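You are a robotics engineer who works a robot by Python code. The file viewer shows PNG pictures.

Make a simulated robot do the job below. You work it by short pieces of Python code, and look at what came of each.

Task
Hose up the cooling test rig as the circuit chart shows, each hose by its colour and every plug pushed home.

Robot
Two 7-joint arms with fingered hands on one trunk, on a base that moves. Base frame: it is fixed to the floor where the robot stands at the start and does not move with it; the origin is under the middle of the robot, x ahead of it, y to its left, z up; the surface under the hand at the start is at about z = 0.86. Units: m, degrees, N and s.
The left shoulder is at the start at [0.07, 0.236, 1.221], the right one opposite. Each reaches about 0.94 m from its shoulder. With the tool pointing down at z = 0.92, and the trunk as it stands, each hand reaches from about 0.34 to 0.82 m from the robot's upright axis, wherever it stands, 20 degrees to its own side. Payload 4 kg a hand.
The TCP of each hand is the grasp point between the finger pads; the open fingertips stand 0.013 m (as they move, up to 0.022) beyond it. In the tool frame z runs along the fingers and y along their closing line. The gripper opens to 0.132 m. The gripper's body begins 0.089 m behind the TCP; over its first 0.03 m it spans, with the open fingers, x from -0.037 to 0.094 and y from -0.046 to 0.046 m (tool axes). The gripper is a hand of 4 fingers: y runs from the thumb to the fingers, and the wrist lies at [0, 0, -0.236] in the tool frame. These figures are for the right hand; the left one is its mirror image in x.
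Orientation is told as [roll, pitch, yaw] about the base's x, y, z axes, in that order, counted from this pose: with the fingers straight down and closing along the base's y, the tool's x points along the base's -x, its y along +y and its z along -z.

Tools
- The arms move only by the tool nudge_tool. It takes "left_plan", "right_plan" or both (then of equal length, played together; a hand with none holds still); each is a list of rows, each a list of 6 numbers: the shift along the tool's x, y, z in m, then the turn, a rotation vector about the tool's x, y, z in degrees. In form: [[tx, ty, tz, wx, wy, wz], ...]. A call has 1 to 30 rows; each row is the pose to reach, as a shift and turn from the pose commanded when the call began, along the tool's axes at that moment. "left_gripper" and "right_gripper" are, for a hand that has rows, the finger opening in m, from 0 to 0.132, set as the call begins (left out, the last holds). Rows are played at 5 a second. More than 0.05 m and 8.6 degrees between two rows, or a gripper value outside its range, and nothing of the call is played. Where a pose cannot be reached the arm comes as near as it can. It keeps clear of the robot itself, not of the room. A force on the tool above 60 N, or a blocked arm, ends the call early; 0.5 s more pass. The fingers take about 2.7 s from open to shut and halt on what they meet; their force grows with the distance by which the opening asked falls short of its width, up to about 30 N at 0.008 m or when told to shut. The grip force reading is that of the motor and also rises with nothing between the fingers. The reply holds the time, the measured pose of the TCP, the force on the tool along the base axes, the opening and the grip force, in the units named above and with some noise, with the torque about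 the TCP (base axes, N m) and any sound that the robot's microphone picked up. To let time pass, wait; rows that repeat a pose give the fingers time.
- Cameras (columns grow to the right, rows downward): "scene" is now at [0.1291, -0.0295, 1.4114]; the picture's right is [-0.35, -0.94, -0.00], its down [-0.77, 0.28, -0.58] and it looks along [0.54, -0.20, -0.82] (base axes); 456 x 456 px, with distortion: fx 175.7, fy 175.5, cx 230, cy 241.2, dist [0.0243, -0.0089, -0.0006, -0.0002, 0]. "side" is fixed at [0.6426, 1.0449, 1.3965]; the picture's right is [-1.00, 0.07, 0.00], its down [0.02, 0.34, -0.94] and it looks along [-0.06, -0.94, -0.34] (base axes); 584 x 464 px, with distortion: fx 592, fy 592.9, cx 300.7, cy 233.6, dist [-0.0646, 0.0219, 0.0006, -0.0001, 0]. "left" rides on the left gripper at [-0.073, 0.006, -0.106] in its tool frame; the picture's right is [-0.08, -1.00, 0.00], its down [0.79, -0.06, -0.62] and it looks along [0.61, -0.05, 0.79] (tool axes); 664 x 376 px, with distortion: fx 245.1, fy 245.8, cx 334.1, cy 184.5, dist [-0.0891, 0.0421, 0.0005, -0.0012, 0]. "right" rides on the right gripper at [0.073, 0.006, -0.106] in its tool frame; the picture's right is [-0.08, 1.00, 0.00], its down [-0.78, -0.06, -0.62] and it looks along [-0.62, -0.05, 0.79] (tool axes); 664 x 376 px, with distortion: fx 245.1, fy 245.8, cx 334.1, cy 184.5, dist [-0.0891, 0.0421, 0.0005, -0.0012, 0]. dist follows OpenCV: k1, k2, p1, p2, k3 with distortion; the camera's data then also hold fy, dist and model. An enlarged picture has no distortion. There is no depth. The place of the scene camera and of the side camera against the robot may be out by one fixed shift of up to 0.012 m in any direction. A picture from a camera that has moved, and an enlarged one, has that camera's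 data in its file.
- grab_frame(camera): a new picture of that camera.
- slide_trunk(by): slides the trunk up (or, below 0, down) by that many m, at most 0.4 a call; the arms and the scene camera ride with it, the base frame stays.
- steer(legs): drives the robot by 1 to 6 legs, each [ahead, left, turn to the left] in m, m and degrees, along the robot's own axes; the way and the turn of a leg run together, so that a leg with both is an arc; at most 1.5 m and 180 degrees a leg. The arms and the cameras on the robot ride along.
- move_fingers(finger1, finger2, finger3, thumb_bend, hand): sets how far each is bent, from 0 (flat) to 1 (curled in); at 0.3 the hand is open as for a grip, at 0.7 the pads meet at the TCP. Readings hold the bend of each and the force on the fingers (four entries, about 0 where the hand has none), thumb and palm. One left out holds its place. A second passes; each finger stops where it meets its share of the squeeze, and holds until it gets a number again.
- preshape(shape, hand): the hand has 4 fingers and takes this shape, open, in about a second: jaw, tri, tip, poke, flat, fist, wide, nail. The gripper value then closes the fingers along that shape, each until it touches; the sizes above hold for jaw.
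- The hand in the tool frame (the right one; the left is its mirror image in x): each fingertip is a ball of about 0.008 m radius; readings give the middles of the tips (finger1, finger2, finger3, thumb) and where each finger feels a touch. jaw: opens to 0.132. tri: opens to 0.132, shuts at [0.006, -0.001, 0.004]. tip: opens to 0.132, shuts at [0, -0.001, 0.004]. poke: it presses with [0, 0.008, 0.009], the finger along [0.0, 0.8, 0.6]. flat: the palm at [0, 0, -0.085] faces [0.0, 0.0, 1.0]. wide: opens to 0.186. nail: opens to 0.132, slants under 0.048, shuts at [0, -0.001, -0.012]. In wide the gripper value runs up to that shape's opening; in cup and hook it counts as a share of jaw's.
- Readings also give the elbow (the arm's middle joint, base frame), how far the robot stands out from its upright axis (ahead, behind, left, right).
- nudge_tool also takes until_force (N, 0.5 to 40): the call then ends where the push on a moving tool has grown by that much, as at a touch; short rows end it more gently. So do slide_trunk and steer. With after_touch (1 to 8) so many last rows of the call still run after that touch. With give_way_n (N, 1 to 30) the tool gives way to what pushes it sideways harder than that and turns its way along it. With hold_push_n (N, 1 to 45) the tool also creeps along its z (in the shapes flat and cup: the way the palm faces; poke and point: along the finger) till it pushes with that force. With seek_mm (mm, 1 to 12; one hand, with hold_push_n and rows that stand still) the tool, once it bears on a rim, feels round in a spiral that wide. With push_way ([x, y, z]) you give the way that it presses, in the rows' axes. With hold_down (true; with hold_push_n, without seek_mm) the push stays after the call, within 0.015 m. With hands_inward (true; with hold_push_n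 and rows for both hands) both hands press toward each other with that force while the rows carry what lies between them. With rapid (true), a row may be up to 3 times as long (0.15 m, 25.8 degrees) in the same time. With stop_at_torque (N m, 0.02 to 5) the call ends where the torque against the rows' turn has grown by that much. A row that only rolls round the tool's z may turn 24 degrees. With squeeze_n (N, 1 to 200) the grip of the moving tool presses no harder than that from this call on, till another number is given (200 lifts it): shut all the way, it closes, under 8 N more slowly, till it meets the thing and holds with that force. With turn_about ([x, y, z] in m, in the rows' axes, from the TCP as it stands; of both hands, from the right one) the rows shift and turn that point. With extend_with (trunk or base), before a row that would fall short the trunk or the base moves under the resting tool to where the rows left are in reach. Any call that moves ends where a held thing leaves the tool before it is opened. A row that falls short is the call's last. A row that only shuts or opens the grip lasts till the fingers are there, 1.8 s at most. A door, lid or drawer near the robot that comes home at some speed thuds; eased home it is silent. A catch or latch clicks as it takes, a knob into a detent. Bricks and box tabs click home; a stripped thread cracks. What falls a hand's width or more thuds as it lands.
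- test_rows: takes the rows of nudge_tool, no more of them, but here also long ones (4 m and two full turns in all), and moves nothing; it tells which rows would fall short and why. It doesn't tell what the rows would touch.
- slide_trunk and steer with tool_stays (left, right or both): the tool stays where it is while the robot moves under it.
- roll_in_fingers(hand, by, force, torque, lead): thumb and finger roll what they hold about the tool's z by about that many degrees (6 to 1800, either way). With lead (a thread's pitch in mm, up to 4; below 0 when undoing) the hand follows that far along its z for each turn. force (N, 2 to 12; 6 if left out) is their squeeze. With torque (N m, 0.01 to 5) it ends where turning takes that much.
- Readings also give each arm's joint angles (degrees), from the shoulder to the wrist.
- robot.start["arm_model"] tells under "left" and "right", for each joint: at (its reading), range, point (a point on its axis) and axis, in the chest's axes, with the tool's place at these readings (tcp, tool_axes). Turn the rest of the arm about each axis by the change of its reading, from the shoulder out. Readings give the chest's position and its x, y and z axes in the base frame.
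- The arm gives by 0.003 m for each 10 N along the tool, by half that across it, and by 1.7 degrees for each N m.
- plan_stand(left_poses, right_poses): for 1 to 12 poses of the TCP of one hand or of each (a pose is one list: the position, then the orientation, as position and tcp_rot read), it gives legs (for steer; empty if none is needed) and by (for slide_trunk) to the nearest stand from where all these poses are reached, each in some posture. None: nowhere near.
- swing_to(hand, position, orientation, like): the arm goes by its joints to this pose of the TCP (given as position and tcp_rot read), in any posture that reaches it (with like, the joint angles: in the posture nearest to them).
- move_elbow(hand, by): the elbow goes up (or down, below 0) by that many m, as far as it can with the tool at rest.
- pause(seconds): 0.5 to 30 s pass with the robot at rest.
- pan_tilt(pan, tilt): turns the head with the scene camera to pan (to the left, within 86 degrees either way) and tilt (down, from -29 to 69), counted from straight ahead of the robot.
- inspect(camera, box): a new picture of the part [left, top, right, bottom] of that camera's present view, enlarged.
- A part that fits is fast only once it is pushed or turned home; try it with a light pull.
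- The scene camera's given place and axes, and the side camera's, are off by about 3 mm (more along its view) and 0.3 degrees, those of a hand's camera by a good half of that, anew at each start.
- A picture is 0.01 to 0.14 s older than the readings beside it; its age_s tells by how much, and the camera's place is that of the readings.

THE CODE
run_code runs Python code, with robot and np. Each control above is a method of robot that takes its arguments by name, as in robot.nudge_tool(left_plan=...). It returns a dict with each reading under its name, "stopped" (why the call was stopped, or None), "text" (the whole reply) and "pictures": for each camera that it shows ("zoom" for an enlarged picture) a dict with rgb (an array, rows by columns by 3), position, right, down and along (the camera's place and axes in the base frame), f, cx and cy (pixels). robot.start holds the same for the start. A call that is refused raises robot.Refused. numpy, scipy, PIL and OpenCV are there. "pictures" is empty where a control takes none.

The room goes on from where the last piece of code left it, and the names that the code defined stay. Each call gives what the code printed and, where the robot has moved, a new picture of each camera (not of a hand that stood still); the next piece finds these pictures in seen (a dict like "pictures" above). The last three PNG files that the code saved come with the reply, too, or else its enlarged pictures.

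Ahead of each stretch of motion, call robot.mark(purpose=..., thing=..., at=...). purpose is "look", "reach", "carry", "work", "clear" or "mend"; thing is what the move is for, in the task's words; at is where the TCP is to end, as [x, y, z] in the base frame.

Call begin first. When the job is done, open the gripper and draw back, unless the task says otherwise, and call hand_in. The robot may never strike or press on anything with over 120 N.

Request:
begin()

```text
The code runs in /workdir/runs/start0.
time_s: 0.0
left_position: [0.4857, -0.0018, 1.1291]
left_tcp_rot: [0.0, 0.1, 0.0]
left_wrist_force: [-0.9, -0.4, 0.1]
left_moment: [0.03, 0.01, -0.03]
left_grip_width: 0.1317
left_gripper_force: 0.1
left_shape: jaw
left_bend: [0.3, 0.3, 0.3, 0.3]
left_finger forces: [0.0, 0.0, 0.1, 0.1, 0.1, 0.0]
left_fingertips: [[-0.0234, 0.0739, 0.0048], [0.0008, 0.0744, 0.0047], [0.0232, 0.0734, 0.0055], [-0.0006, -0.0762, 0.0042]]
left_joint angles: [128.7, 9.0, -102.1, 91.7, -83.7, 37.9, -99.3]
left_elbow: [0.3466, 0.2596, 1.432]
right_position: [0.4523, -0.4118, 1.1527]
right_tcp_rot: [0.0, 0.2, -0.1]
right_wrist_force: [-0.1, -0.7, -0.6]
right_moment: [0.0, 0.03, 0.02]
right_grip_width: 0.132
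right_gripper_force: 0.1
right_shape: jaw
right_bend: [0.3, 0.3, 0.3, 0.3]
right_finger forces: [0.1, 0.0, 0.0, 0.0, 0.1, 0.1]
right_fingertips: [[0.0226, 0.0734, 0.0051], [0.0, 0.0736, 0.0054], [-0.0228, 0.0743, 0.0046], [-0.0002, -0.0743, 0.0043]]
right_joint angles: [-11.5, 138.1, 18.3, 105.6, -75.1, 44.9, 34.9]
right_elbow: [0.1507, -0.4612, 1.4761]
trunk travel left (down, up): [-0.7, 0.24]
robot x, y, heading: [-0.0004, -0.0032, -0.1]
stands out: [0.586, 0.288, 0.322, 0.545]
chest position: [0.0036, -0.0023, 1.2199]
chest axes: [[1.0, 0.0, -0.0031], [0.0, 1.0, 0.0014], [0.0031, -0.0014, 1.0]]
head pan, tilt: [-20.3, 54.5]
at 0 s; pictures: scene, right, left, side
```

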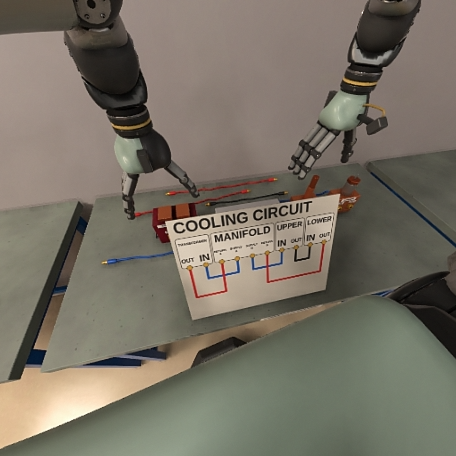

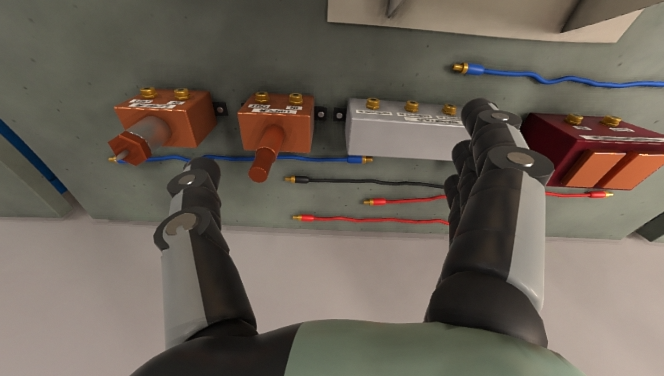

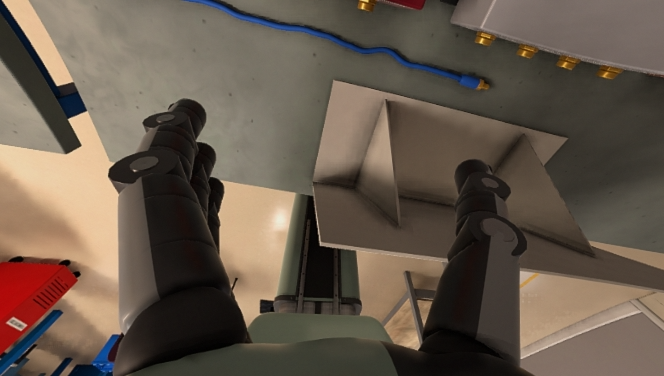

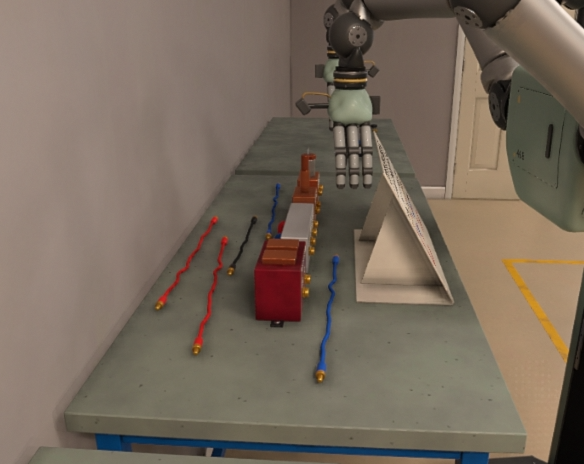

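```python
import numpy as np, cv2
from PIL import Image
print(robot.start.keys())
for k,v in robot.start['pictures'].items():
    print(k,{a:(b if a!='rgb' else b.shape) for a,b in v.items()})
print(robot.start['arm_model'])
r=robot.inspect(camera='scene',box=[160,185,350,325]); Image.fromarray(r['pictures']['zoom']['rgb']).save('a.png')
print({a:(b if a!='rgb' else b.shape) for a,b in r['pictures']['zoom'].items()})
r=robot.inspect(camera='right',box=[100,70,340,200]); Image.fromarray(r['pictures']['zoom']['rgb']).save('b.png')
r=robot.inspect(camera='right',box=[330,50,664,230]); Image.fromarray(r['pictures']['zoom']['rgb']).save('c.png')
```

```text
dict_keys(['stopped', 'text', 'time_s', 'left_position', 'left_tcp_rot', 'left_wrist_force', 'left_moment', 'left_grip_width', 'left_gripper_force', 'left_shape', 'left_bend', 'left_finger forces', 'left_fingertips', 'left_joint angles', 'left_elbow', 'right_position', 'right_tcp_rot', 'right_wrist_force', 'right_moment', 'right_grip_width', 'right_gripper_force', 'right_shape', 'right_bend', 'right_finger forces', 'right_fingertips', 'right_joint angles', 'right_elbow', 'trunk travel left (down, up)', 'robot x, y, heading', 'stands out', 'chest position', 'chest axes', 'head pan, tilt', 'pictures', 'arm_model'])
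scene {'position': array([ 0.1291, -0.0295,  1.4114]), 'right': array([-3.474e-01, -9.377e-01, -2.000e-04]), 'down': array([-0.7652,  0.2836, -0.578 ]), 'along': array([ 0.542 , -0.2006, -0.816 ]), 'f': 175.7, 'cx': 230.0, 'cy': 241.2, 'fy': 175.5, 'dist': array([ 0.0243, -0.0089, -0.0006, -0.0002,  0.    ]), 'model': 'radial', 'age_s': 0.043, 'rgb': (456, 456, 3)}
right {'position': array([ 0.3789, -0.4072,  1.259 ]), 'right': array([0.0777, 0.997 , 0.0016]), 'down': array([ 0.7848, -0.0623,  0.6166]), 'along': array([ 0.6148, -0.0466, -0.7873]), 'f': 245.1, 'cx': 334.1, 'cy': 184.5, 'fy': 245.8, 'dist': array([-0.0891,  0.0421,  0.0005, -0.0012,  0.    ]), 'model': 'radial', 'age_s': 0.037, 'rgb': (376, 664, 3)}
left {'position': array([0.5579, 0.0039, 1.2356]), 'right': array([ 0.079 , -0.9969, -0.0013]), 'down': array([-0.7839, -0.0629,  0.6178]), 'along': array([-0.616 , -0.0478, -0.7864]), 'f': 245.1, 'cx': 334.1, 'cy': 184.5, 'fy': 245.8, 'dist': array([-0.0891,  0.0421,  0.0005, -0.0012,  0.    ]), 'model': 'radial', 'age_s': 0.04, 'rgb': (376, 664, 3)}
side {'position': array([0.6426, 1.0449, 1.3965]), 'right': array([-0.9976,  0.0688,  0.    ]), 'down': array([ 0.0237,  0.3431, -0.939 ]), 'along': array([-0.0646, -0.9368, -0.3439]), 'f': 592.0, 'cx': 300.7, 'cy': 233.6, 'fy': 592.9, 'dist': array([-0.0646,  0.0219,  0.0006, -0.0001,  0.    ]), 'model': 'radial', 'age_s': 0.099, 'rgb': (464, 584, 3)}
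{'left': {'at': [128.69, 8.96, -102.08, 91.67, -83.68, 37.85, -99.28], 'range': [[-66.0, 170.0], [-23.0, 147.0], [-147.0, 147.0], [2.0, 144.0], [-84.0, 84.0], [-115.0, 115.0], [-172.0, 172.0]], 'point': [[0.0662, 0.1639, 0.0003], [0.0662, 0.2372, 0.0002], [0.1463, 0.2535, 0.0647], [0.3412, 0.2613, 0.2133], [0.4293, -0.0065, 0.2092], [0.4771, 0.0012, 0.1475], [0.4774, 0.0011, 0.0925]], 'axis': [[0.0, -1.0, 0.0014], [-0.6275, 0.0011, 0.7786], [-0.7691, -0.1567, -0.6196], [0.5882, 0.2056, -0.7821], [-0.776, -0.1285, -0.6174], [-0.1613, 0.9869, -0.0027], [-0.0052, 0.0019, 1.0]], 'slides': [False, False, False, False, False, False, False], 'tcp': [0.4784, 0.0007, -0.0889], 'tool_axes': [[-1.0, 0.0, -0.0052], [0.0, 1.0, -0.0019], [0.0052, -0.0019, -1.0]]}, 'right': {'at': [-11.5, 138.07, 18.29, 105.57, -75.14, 44.86, 34.9], 'range': [[-66.0, 170.0], [-23.0, 147.0], [-147.0, 147.0], [2.0, 144.0], [-84.0, 84.0], [-115.0, 115.0], [-172.0, 172.0]], 'point': [[0.0662, -0.1606, 0.0007], [0.0662, -0.2338, 0.0008], [0.0814, -0.3034, 0.0769], [0.1475, -0.4583, 0.2551], [0.4115, -0.3633, 0.2275], [0.4434, -0.4088, 0.1721], [0.4437, -0.4089, 0.1171]], 'axis': [[0.0, -1.0, 0.0014], [-0.9805, 0.0003, 0.1964], [0.1461, -0.6672, 0.7304], [-0.1831, 0.7073, 0.6828], [0.4017, -0.5801, 0.7086], [0.8203, 0.5719, 0.0031], [0.0052, -0.002, -1.0]], 'slides': [False, False, False, False, False, False, False], 'tcp': [0.4446, -0.4093, -0.0642], 'tool_axes': [[-1.0, 0.0003, -0.0052], [0.0003, 1.0, -0.002], [0.0052, -0.002, -1.0]]}}
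{'position': array([ 0.1291, -0.0295,  1.4114]), 'right': array([-3.474e-01, -9.377e-01, -2.000e-04]), 'down': array([-0.7652,  0.2836, -0.578 ]), 'along': array([ 0.542 , -0.2006, -0.816 ]), 'f': 424.6, 'cx': 168.4, 'cy': 194.7, 'age_s': 0.043, 'rgb': (456, 456, 3)}
at 0 s; pictures: a.png, b.png, c.png
```

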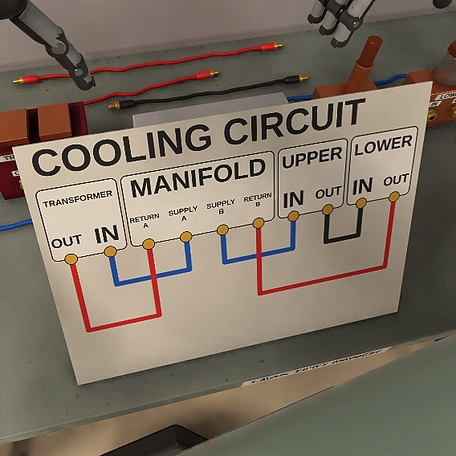

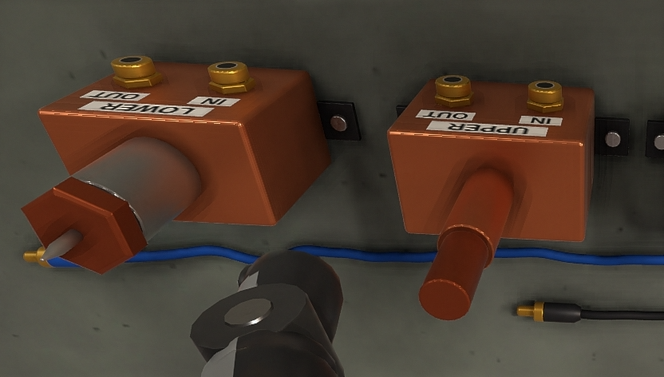

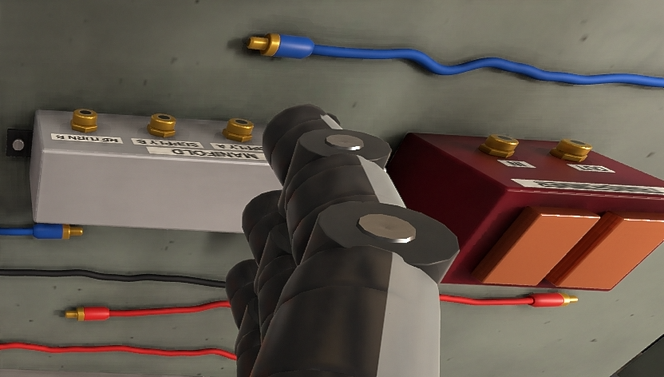

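```python
Z={}
def zoom(cam,box,name,scale=1):
    r=robot.inspect(camera=cam,box=box); p=r['pictures']['zoom']; Z[name]=p
    im=Image.fromarray(p['rgb'])
    if scale!=1: im=im.resize((int(im.width*scale),int(im.height*scale)),Image.LANCZOS)
    im.save(name+'.png'); print(name,{a:(b if a!='rgb' else b.shape) for a,b in p.items()})
    return p
zoom('side',[140,140,470,400],'s1',2)
zoom('side',[240,150,400,330],'s2',2)
zoom('left',[330,0,664,190],'l1',1.5)
```

```text
s1 {'position': array([0.6426, 1.0449, 1.3965]), 'right': array([-0.9976,  0.0688,  0.    ]), 'down': array([ 0.0237,  0.3431, -0.939 ]), 'along': array([-0.0646, -0.9368, -0.3439]), 'f': 1037.8, 'cx': 284.1, 'cy': 166.5, 'age_s': 0.099, 'rgb': (462, 584, 3)}
s2 {'position': array([0.6426, 1.0449, 1.3965]), 'right': array([-0.9976,  0.0688,  0.    ]), 'down': array([ 0.0237,  0.3431, -0.939 ]), 'along': array([-0.0646, -0.9368, -0.3439]), 'f': 1517.1, 'cx': 242.2, 'cy': 214.6, 'age_s': 0.099, 'rgb': (462, 584, 3)}
l1 {'position': array([0.5579, 0.0039, 1.2356]), 'right': array([ 0.079 , -0.9969, -0.0013]), 'down': array([-0.7839, -0.0629,  0.6178]), 'along': array([-0.616 , -0.0478, -0.7864]), 'f': 463.1, 'cx': 16.9, 'cy': 365.9, 'age_s': 0.04, 'rgb': (377, 664, 3)}
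at 0 s; pictures: s1.png, s2.png, l1.png
```

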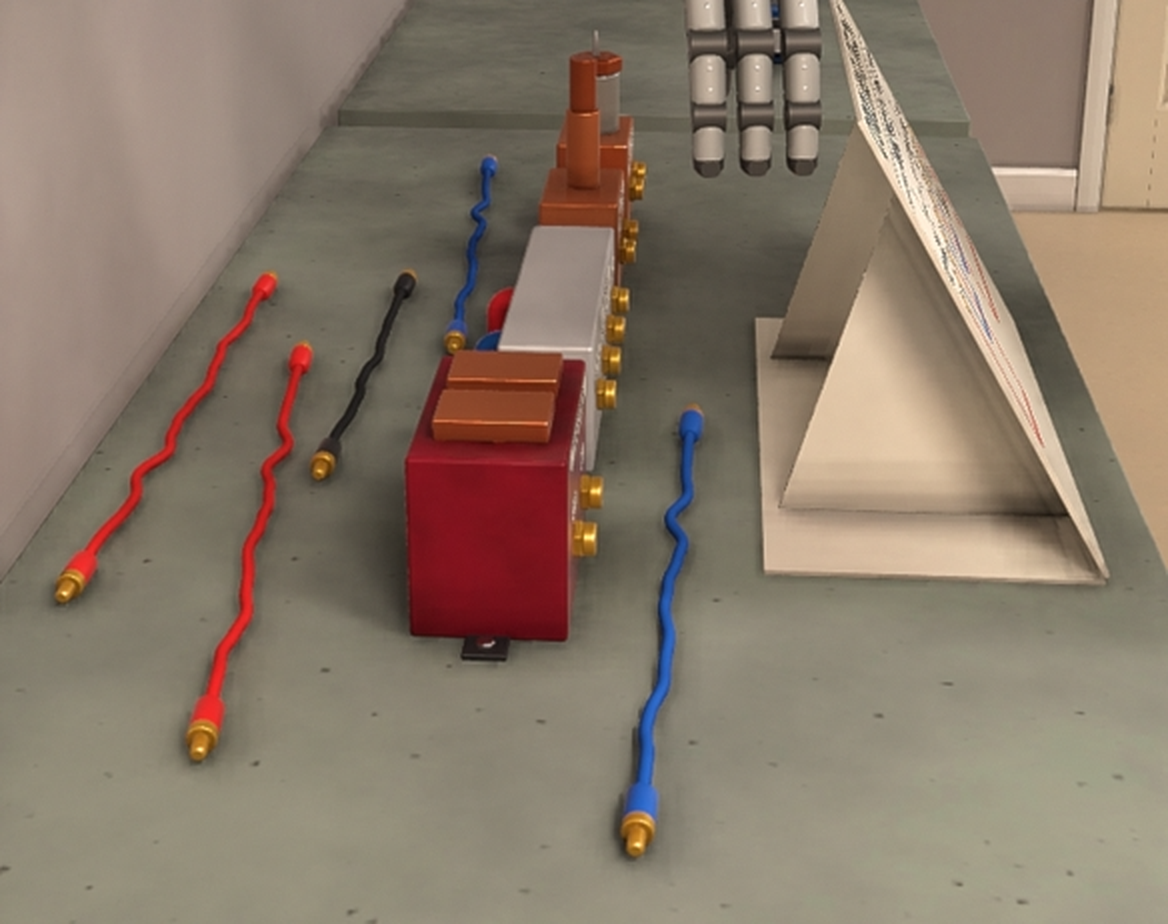

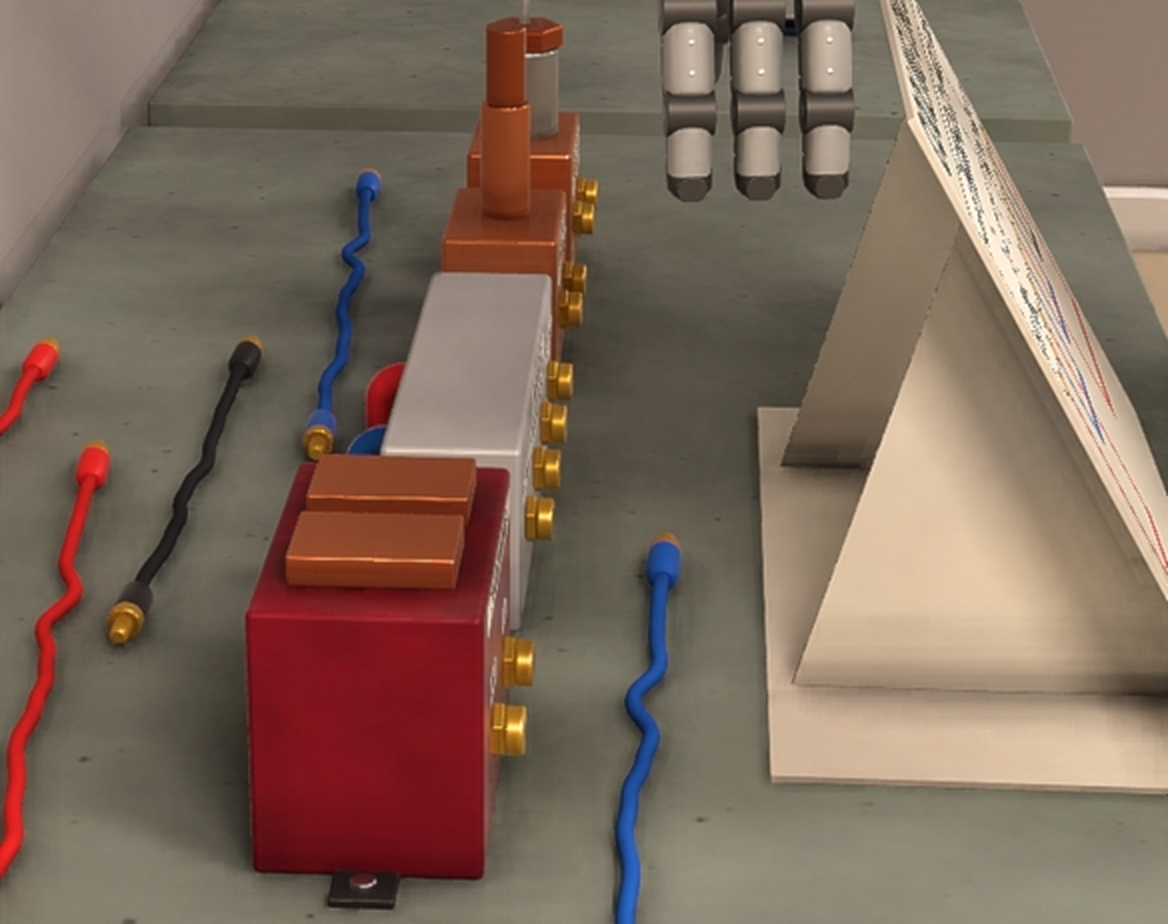

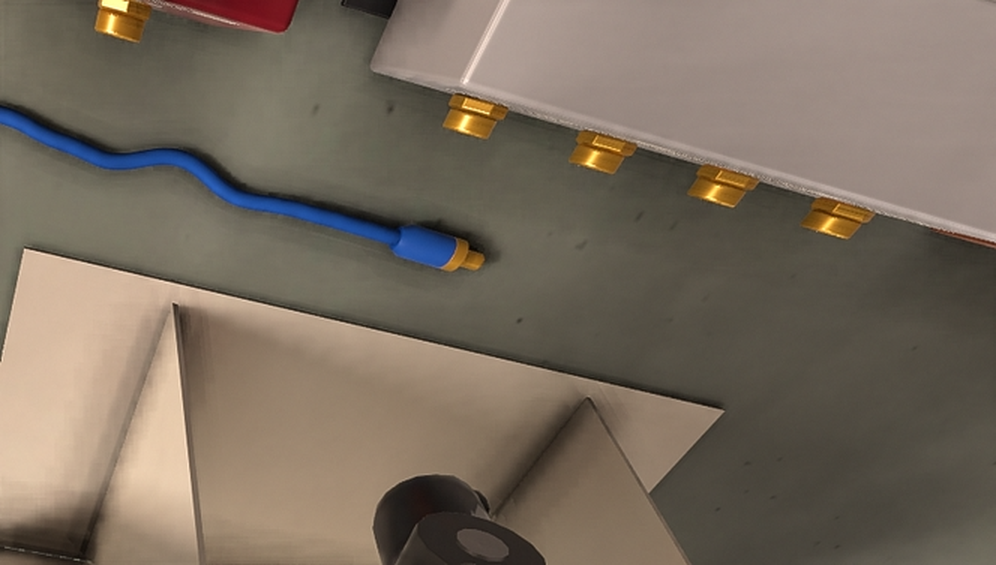

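```python
def ray(p,u,v):
    if 'dist' in p and p.get('dist') is not None:
        K=np.array([[p['f'],0,p['cx']],[0,p.get('fy',p['f']),p['cy']],[0,0,1]])
        xy=cv2.undistortPointsIter(np.array([[[u,v]]],float),K,np.array(p['dist'],float),None,None,(3,100,1e-9))[0,0]
    else:
        xy=np.array([(u-p['cx'])/p['f'],(v-p['cy'])/p.get('fy',p['f'])])
    d=xy[0]*np.array(p['right'])+xy[1]*np.array(p['down'])+np.array(p['along'])
    return np.array(p['position'],float),d/np.linalg.norm(d)
def onz(p,u,v,z):
    o,d=ray(p,u,v); return o+d*(z-o[2])/d[2]
def tri(*rs):
    A=np.zeros((3,3));b=np.zeros(3)
    for o,d in rs:
        M=np.eye(3)-np.outer(d,d);A+=M;b+=M@o
    X=np.linalg.solve(A,b)
    return X,[float(np.linalg.norm((np.eye(3)-np.outer(d,d))@(X-o))) for o,d in rs]
def proj(p,X):
    X=np.array(X,float)-p['position']
    x,y,z=X@p['right'],X@p['down'],X@p['along']
    x/=z;y/=z
    if p.get('dist') is not None:
        k1,k2,p1,p2,k3=p['dist'];r2=x*x+y*y;f=1+k1*r2+k2*r2*r2+k3*r2**3
        x,y=x*f+2*p1*x*y+p2*(r2+2*x*x),y*f+p1*(r2+2*y*y)+2*p2*x*y
    return np.array([x*p['f']+p['cx'],y*p.get('fy',p['f'])+p['cy']])
np.set_printoptions(precision=4,suppress=True,linewidth=160)
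def zoom(cam,box,name,scale=1,rot=False):
    r=robot.inspect(camera=cam,box=box); p=dict(r['pictures']['zoom'])
    im=Image.fromarray(p['rgb'])
    if scale!=1:
        im=im.resize((int(im.width*scale),int(im.height*scale)),Image.LANCZOS)
        p['f']*=scale;p['cx']=(p['cx']+.5)*scale-.5;p['cy']=(p['cy']+.5)*scale-.5;p['rgb']=np.array(im)
    Z[name]=p
    if rot: im=im.rotate(180)
    im.save(name+'.png')
    return p
for k in ['s1','s2']:
    p=dict(Z[k]);p['f']*=2;p['cx']=p['cx']*2+.5;p['cy']=p['cy']*2+.5;Z[k]=p
p=dict(Z['l1']);p['f']*=1.5;p['cx']=p['cx']*1.5+.25;p['cy']=p['cy']*1.5+.25;Z['l1']=p
zoom('right',[345,85,475,140],'r1',1.5,True)
zoom('right',[540,100,664,160],'r2',1.5,True)
zoom('scene',[170,210,340,305],'c1',2)
```

```text
at 0 s; pictures: r1.png, r2.png, c1.png
```

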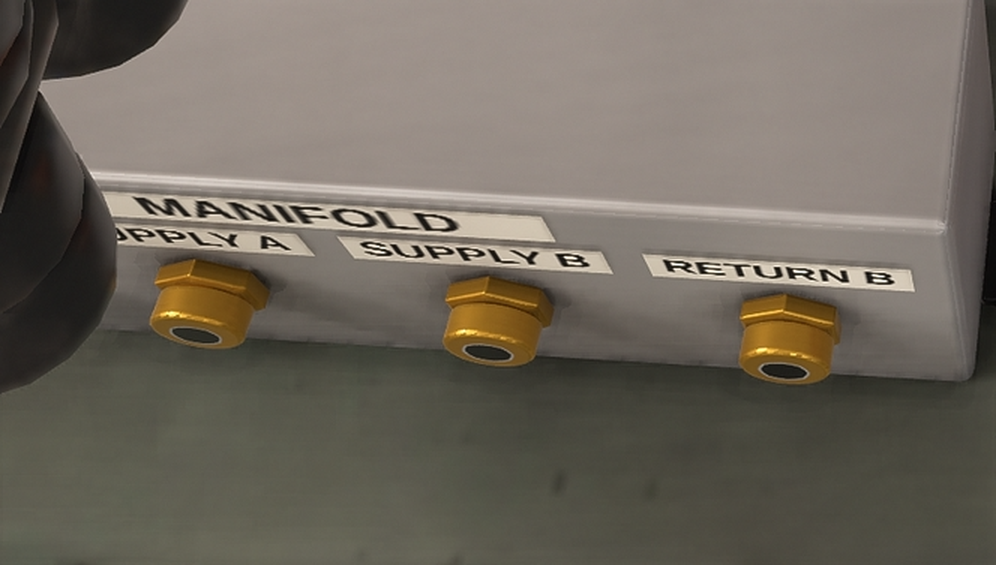

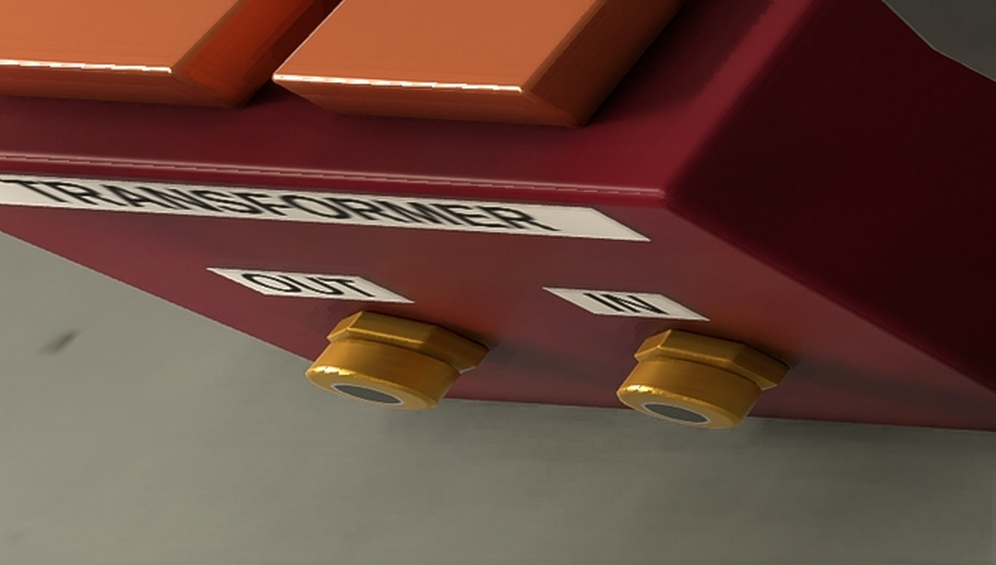

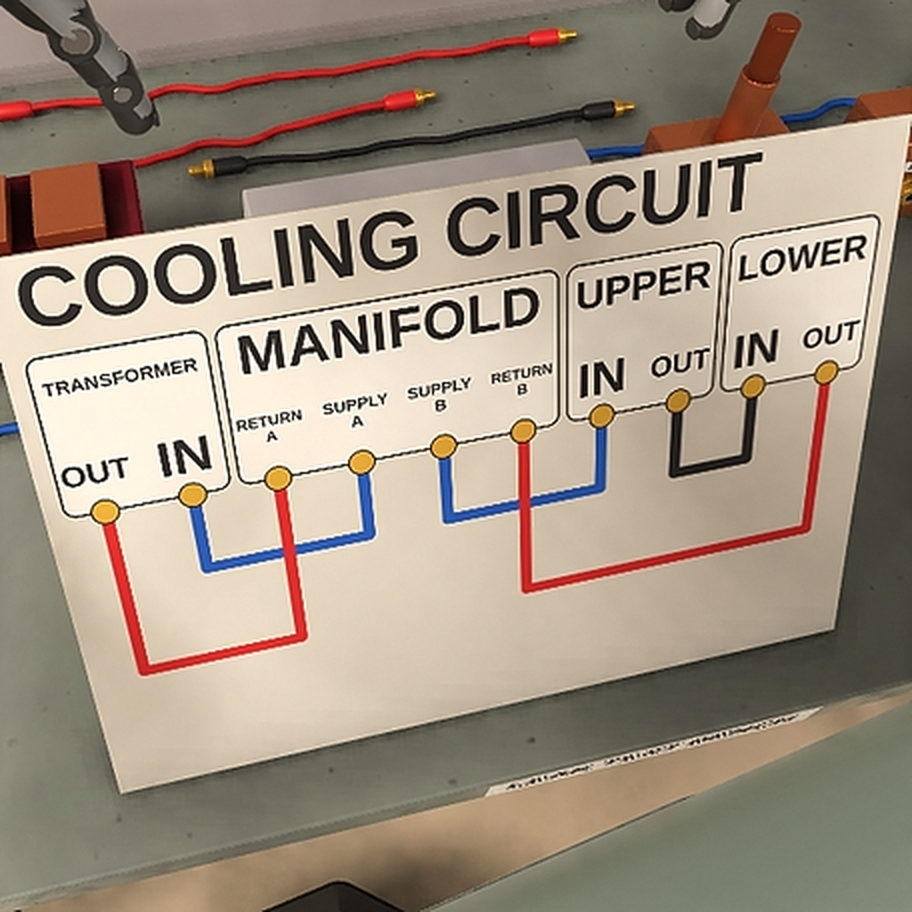

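```python
zoom('right',[100,70,330,200],'r3',1.7)
zoom('right',[270,140,470,240],'r4',1.7)
zoom('right',[430,50,664,215],'r5',1.7)
```

```text
at 0 s; pictures: r3.png, r4.png, r5.png
```

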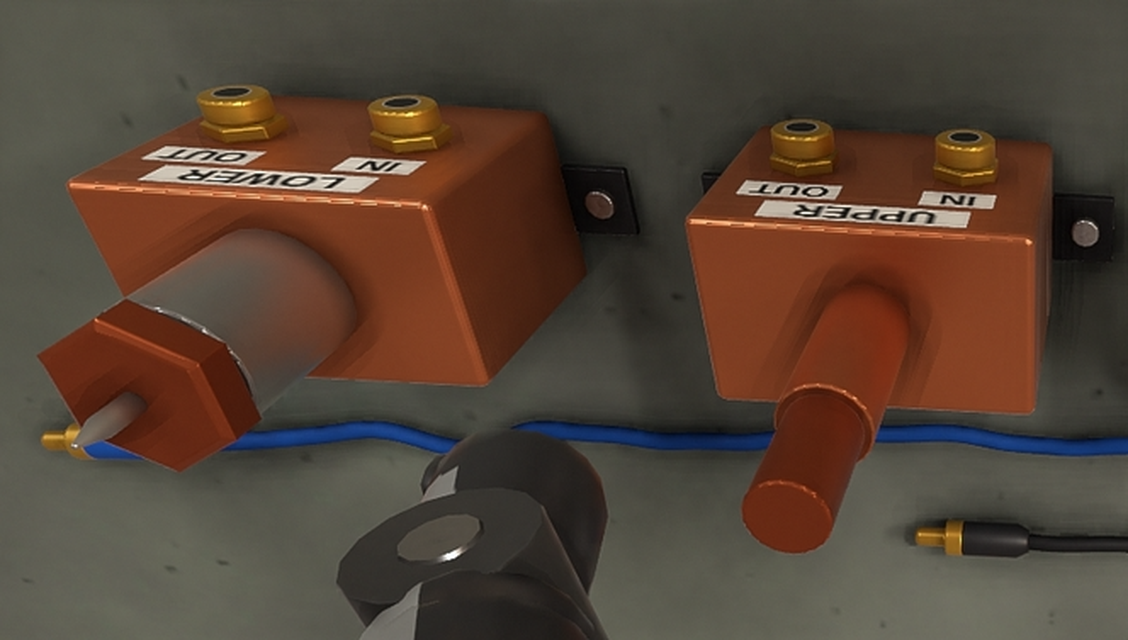

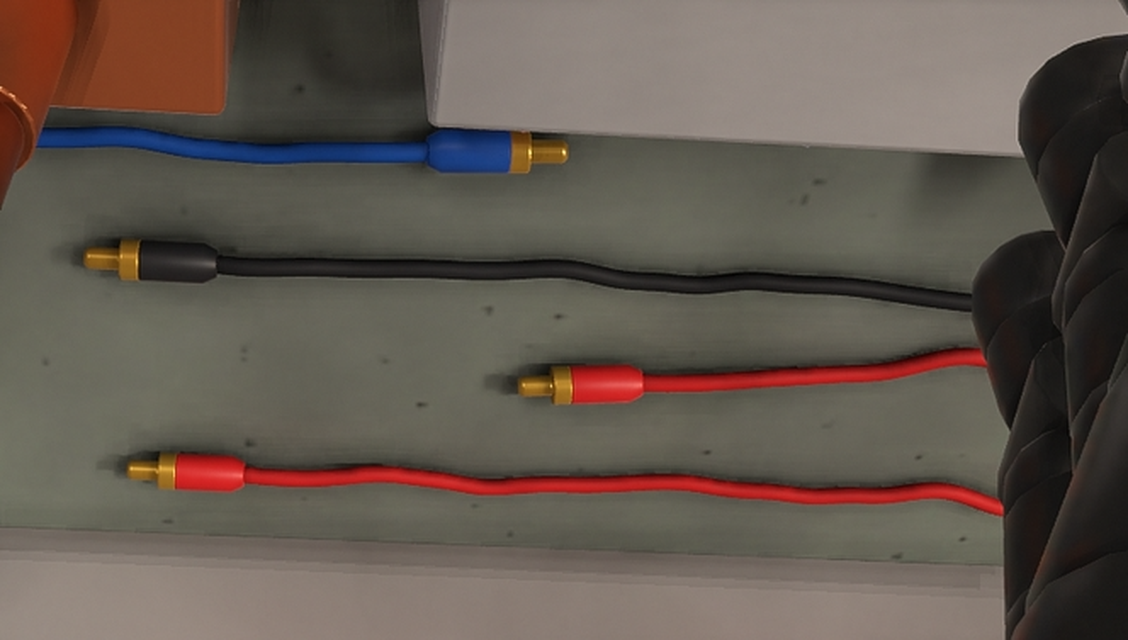

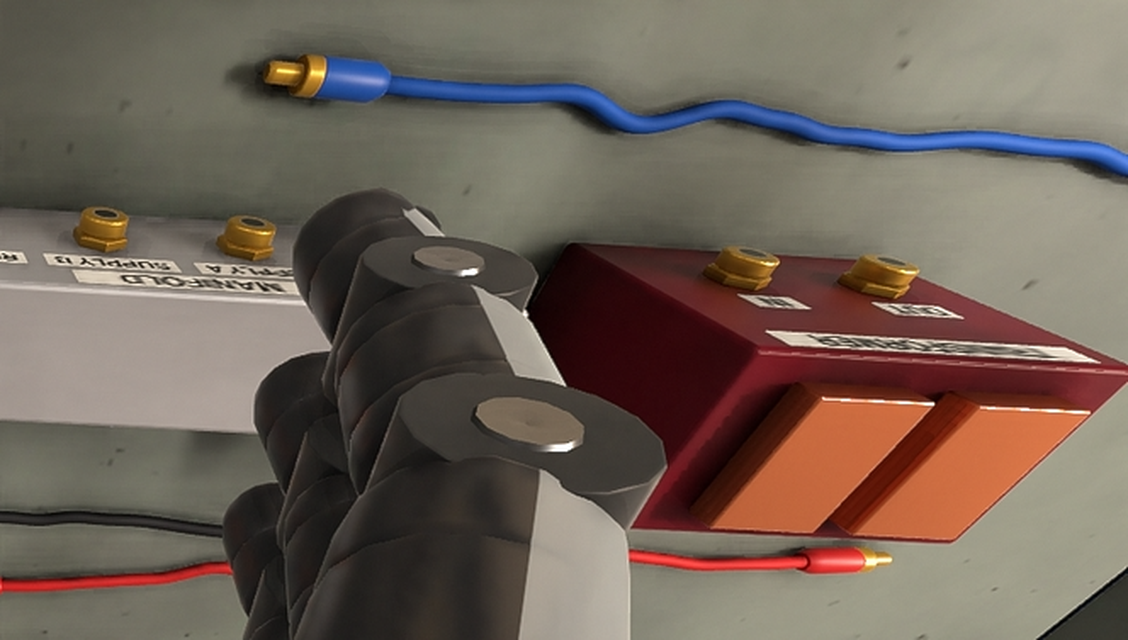

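```python
zoom('scene',[90,150,240,280],'c2',2)
zoom('scene',[220,150,375,250],'c3',2)
zoom('side',[270,170,370,310],'s3',2)
```

```text
at 0 s; pictures: c2.png, c3.png, s3.png
```

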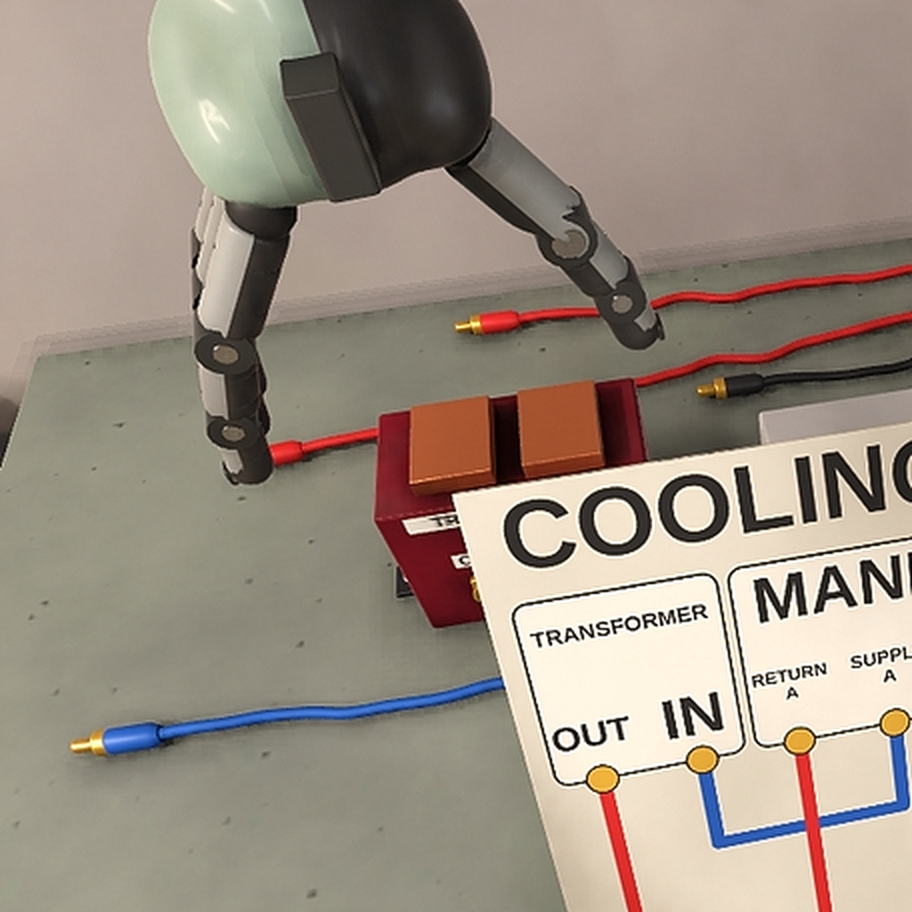

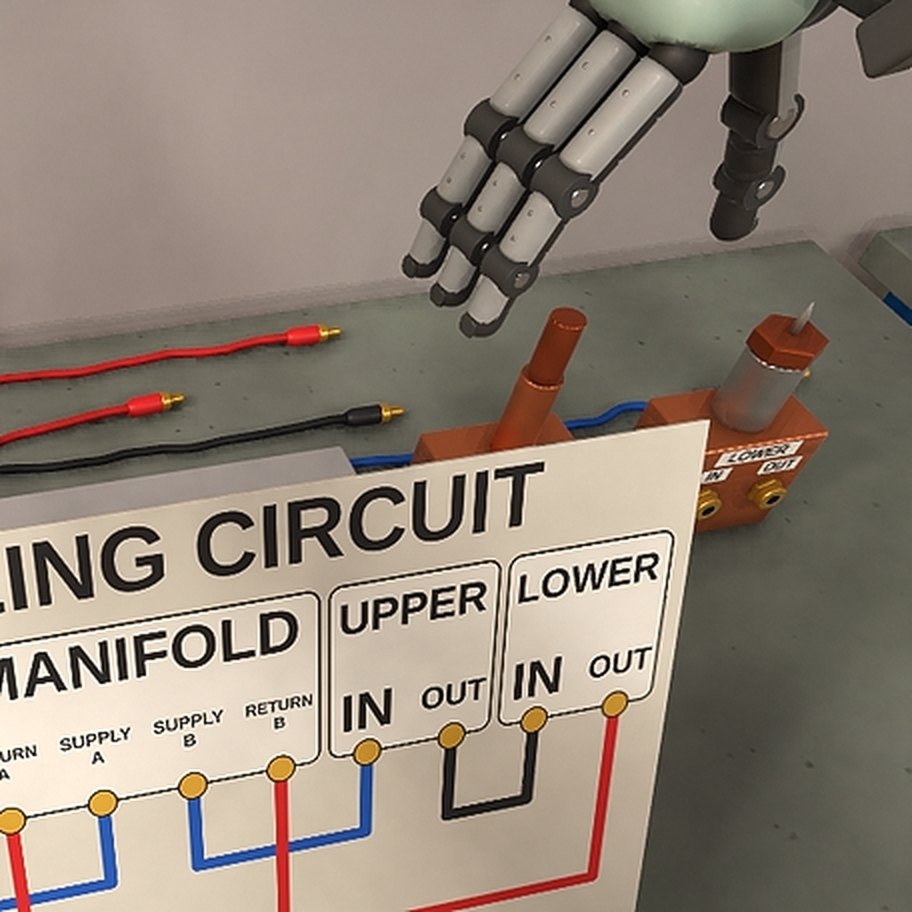

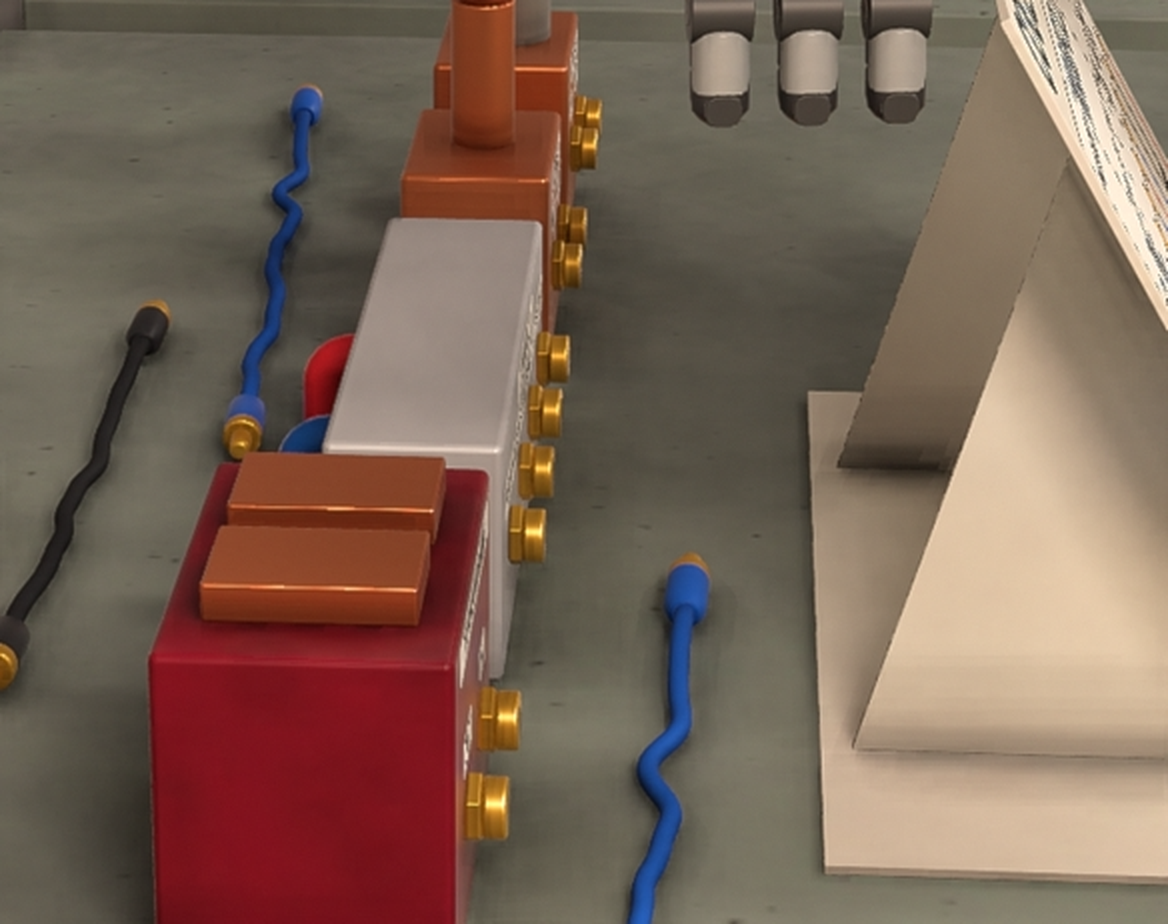

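```python
R=lambda n,u,v: ray(Z[n],u,v)
def rr(n,u,v):
    h,w=Z[n]['rgb'].shape[:2]; return ray(Z[n],w-1-u,h-1-v)
ports={
'T_OUT':[rr('r2',366,394),R('s3',508,808)],
'T_IN':[rr('r2',676,413),R('s3',520,720)],
'RET_A':[R('l1',467,132),R('s3',545,535)],
'SUP_A':[rr('r1',196,335),R('s3',553,471),R('l1',594,167)],
'SUP_B':[rr('r1',488,352),R('s3',562,411),R('l1',716,201)],
'RET_B':[rr('r1',784,371),R('s3',570,358),R('l1',829,232)],
'U_IN':[R('r3',965,136),R('s3',582,265)],
'U_OUT':[R('r3',801,127),R('s3',587,226)],
'L_IN':[R('r3',401,102),R('s3',598,149),R('c3',709,510)],
'L_OUT':[R('r3',232,92),R('s3',602,116),R('c3',772,498)]}
for k,v in ports.items():
    X,e=tri(*v);print(k,X,np.round(e,4))
print('plugs')
pl={'blueN_R':[R('r5',266,73),R('l1',484,261)],
'blueN_L':[R('c2',72,747),R('s1',635,848)],
'blueF_L':[R('r4',568,152),R('s3',240,447)],
'blueF_R':[R('r3',42,439),R('s3',311,89)],
'black_R':[R('r4',83,258),R('c3',403,411),R('s1',411,272)],
'black_L':[R('c2',697,392),R('s1',320,473)],
'red1_R':[R('r4',518,385),R('c3',185,399),R('s1',305,343)],
'red1_L':[R('r5',891,560),R('s1',199,753)],
'red2_R':[R('r4',128,470),R('c3',341,331),R('s1',273,274)],
'red2_L':[R('c2',455,326),R('s1',62,597)]}
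for k,v in pl.items():
    X,e=tri(*v);print(k,X,np.round(e,4))
S=robot.start['pictures']
print('chart')
print('top left',tri(R('c2',453,493),R('s1',860,122)))
print('base back left',tri(R('l1',24,248),R('s1',765,572)))
print('base back right',tri(R('l1',724,408),R('s1',756,319),ray(S['right'],327,22)))
print('front left',tri(R('c1',121,793),R('s1',1108,578)))
print('top right',tri(R('c3',709,421),ray(S['side'],372,126)))
print('front right',onz(Z['c1'],834,629,.86))
```

```text
T_OUT [0.5574 0.0239 0.9016] [0.0001 0.0001]
T_IN [ 0.5488 -0.0357  0.9022] [0.0001 0.0001]
RET_A [ 0.5294 -0.1799  0.9046] [0.0013 0.0013]
SUP_A [ 0.5207 -0.2413  0.9033] [0.0008 0.0014 0.0018]
SUP_B [ 0.5122 -0.3004  0.9045] [0.0007 0.0015 0.002 ]
RET_B [ 0.5039 -0.359   0.9047] [0.0008 0.0017 0.0024]
U_IN [ 0.4866 -0.4704  0.9065] [0. 0.]
U_OUT [ 0.4797 -0.5185  0.9081] [0. 0.]
L_IN [ 0.4632 -0.6314  0.906 ] [0.0034 0.0027 0.0058]
L_OUT [ 0.4563 -0.6776  0.9082] [0.0034 0.0028 0.0059]
plugs
blueN_R [ 0.4737 -0.2342  0.8697] [0.0005 0.0005]
blueN_L [0.5576 0.2792 0.8741] [0.0038 0.0038]
blueF_L [ 0.6282 -0.3549  0.8733] [0.0008 0.0008]
blueF_R [ 0.5837 -0.8547  0.8771] [0.0015 0.0015]
black_R [ 0.6594 -0.5219  0.8719] [0.0045 0.0075 0.0043]
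black_L [ 0.7121 -0.1281  0.8753] [0.004 0.004]
red1_R [ 0.7352 -0.3671  0.87  ] [0.0046 0.0077 0.0053]
red1_L [0.7585 0.1768 0.8695] [0.0005 0.0005]
red2_R [ 0.7682 -0.5264  0.8712] [0.004  0.0067 0.0043]
red2_L [0.8449 0.0243 0.8743] [0.0032 0.0032]
chart
top left (array([0.4184, 0.0124, 1.1282]), [0.0026604039236774067, 0.0026604039236772987])
base back left (array([ 0.4598, -0.0025,  0.8651]), [0.0009140478719950921, 0.0009140478719951335])
base back right (array([ 0.4027, -0.4175,  0.8664]), [0.0025022528005971666, 0.003070780940648508, 0.0008766648957672727])
front left (array([0.2695, 0.0326, 0.8716]), [0.0031081926674790855, 0.003108192667479138])
top right (array([ 0.3608, -0.3978,  1.1368]), [0.009651763067696478, 0.009651763067696465])
front right [ 0.211  -0.3847  0.86  ]
at 0 s; pictures: none, as the robot has not moved
```

```python
zoom('left',[150,60,664,376],'l2',1.7)
zoom('scene',[0,250,456,456],'c4',2)
zoom('side',[280,0,584,260],'s4',2)
```

```text
at 0 s; pictures: l2.png, c4.png, s4.png
```

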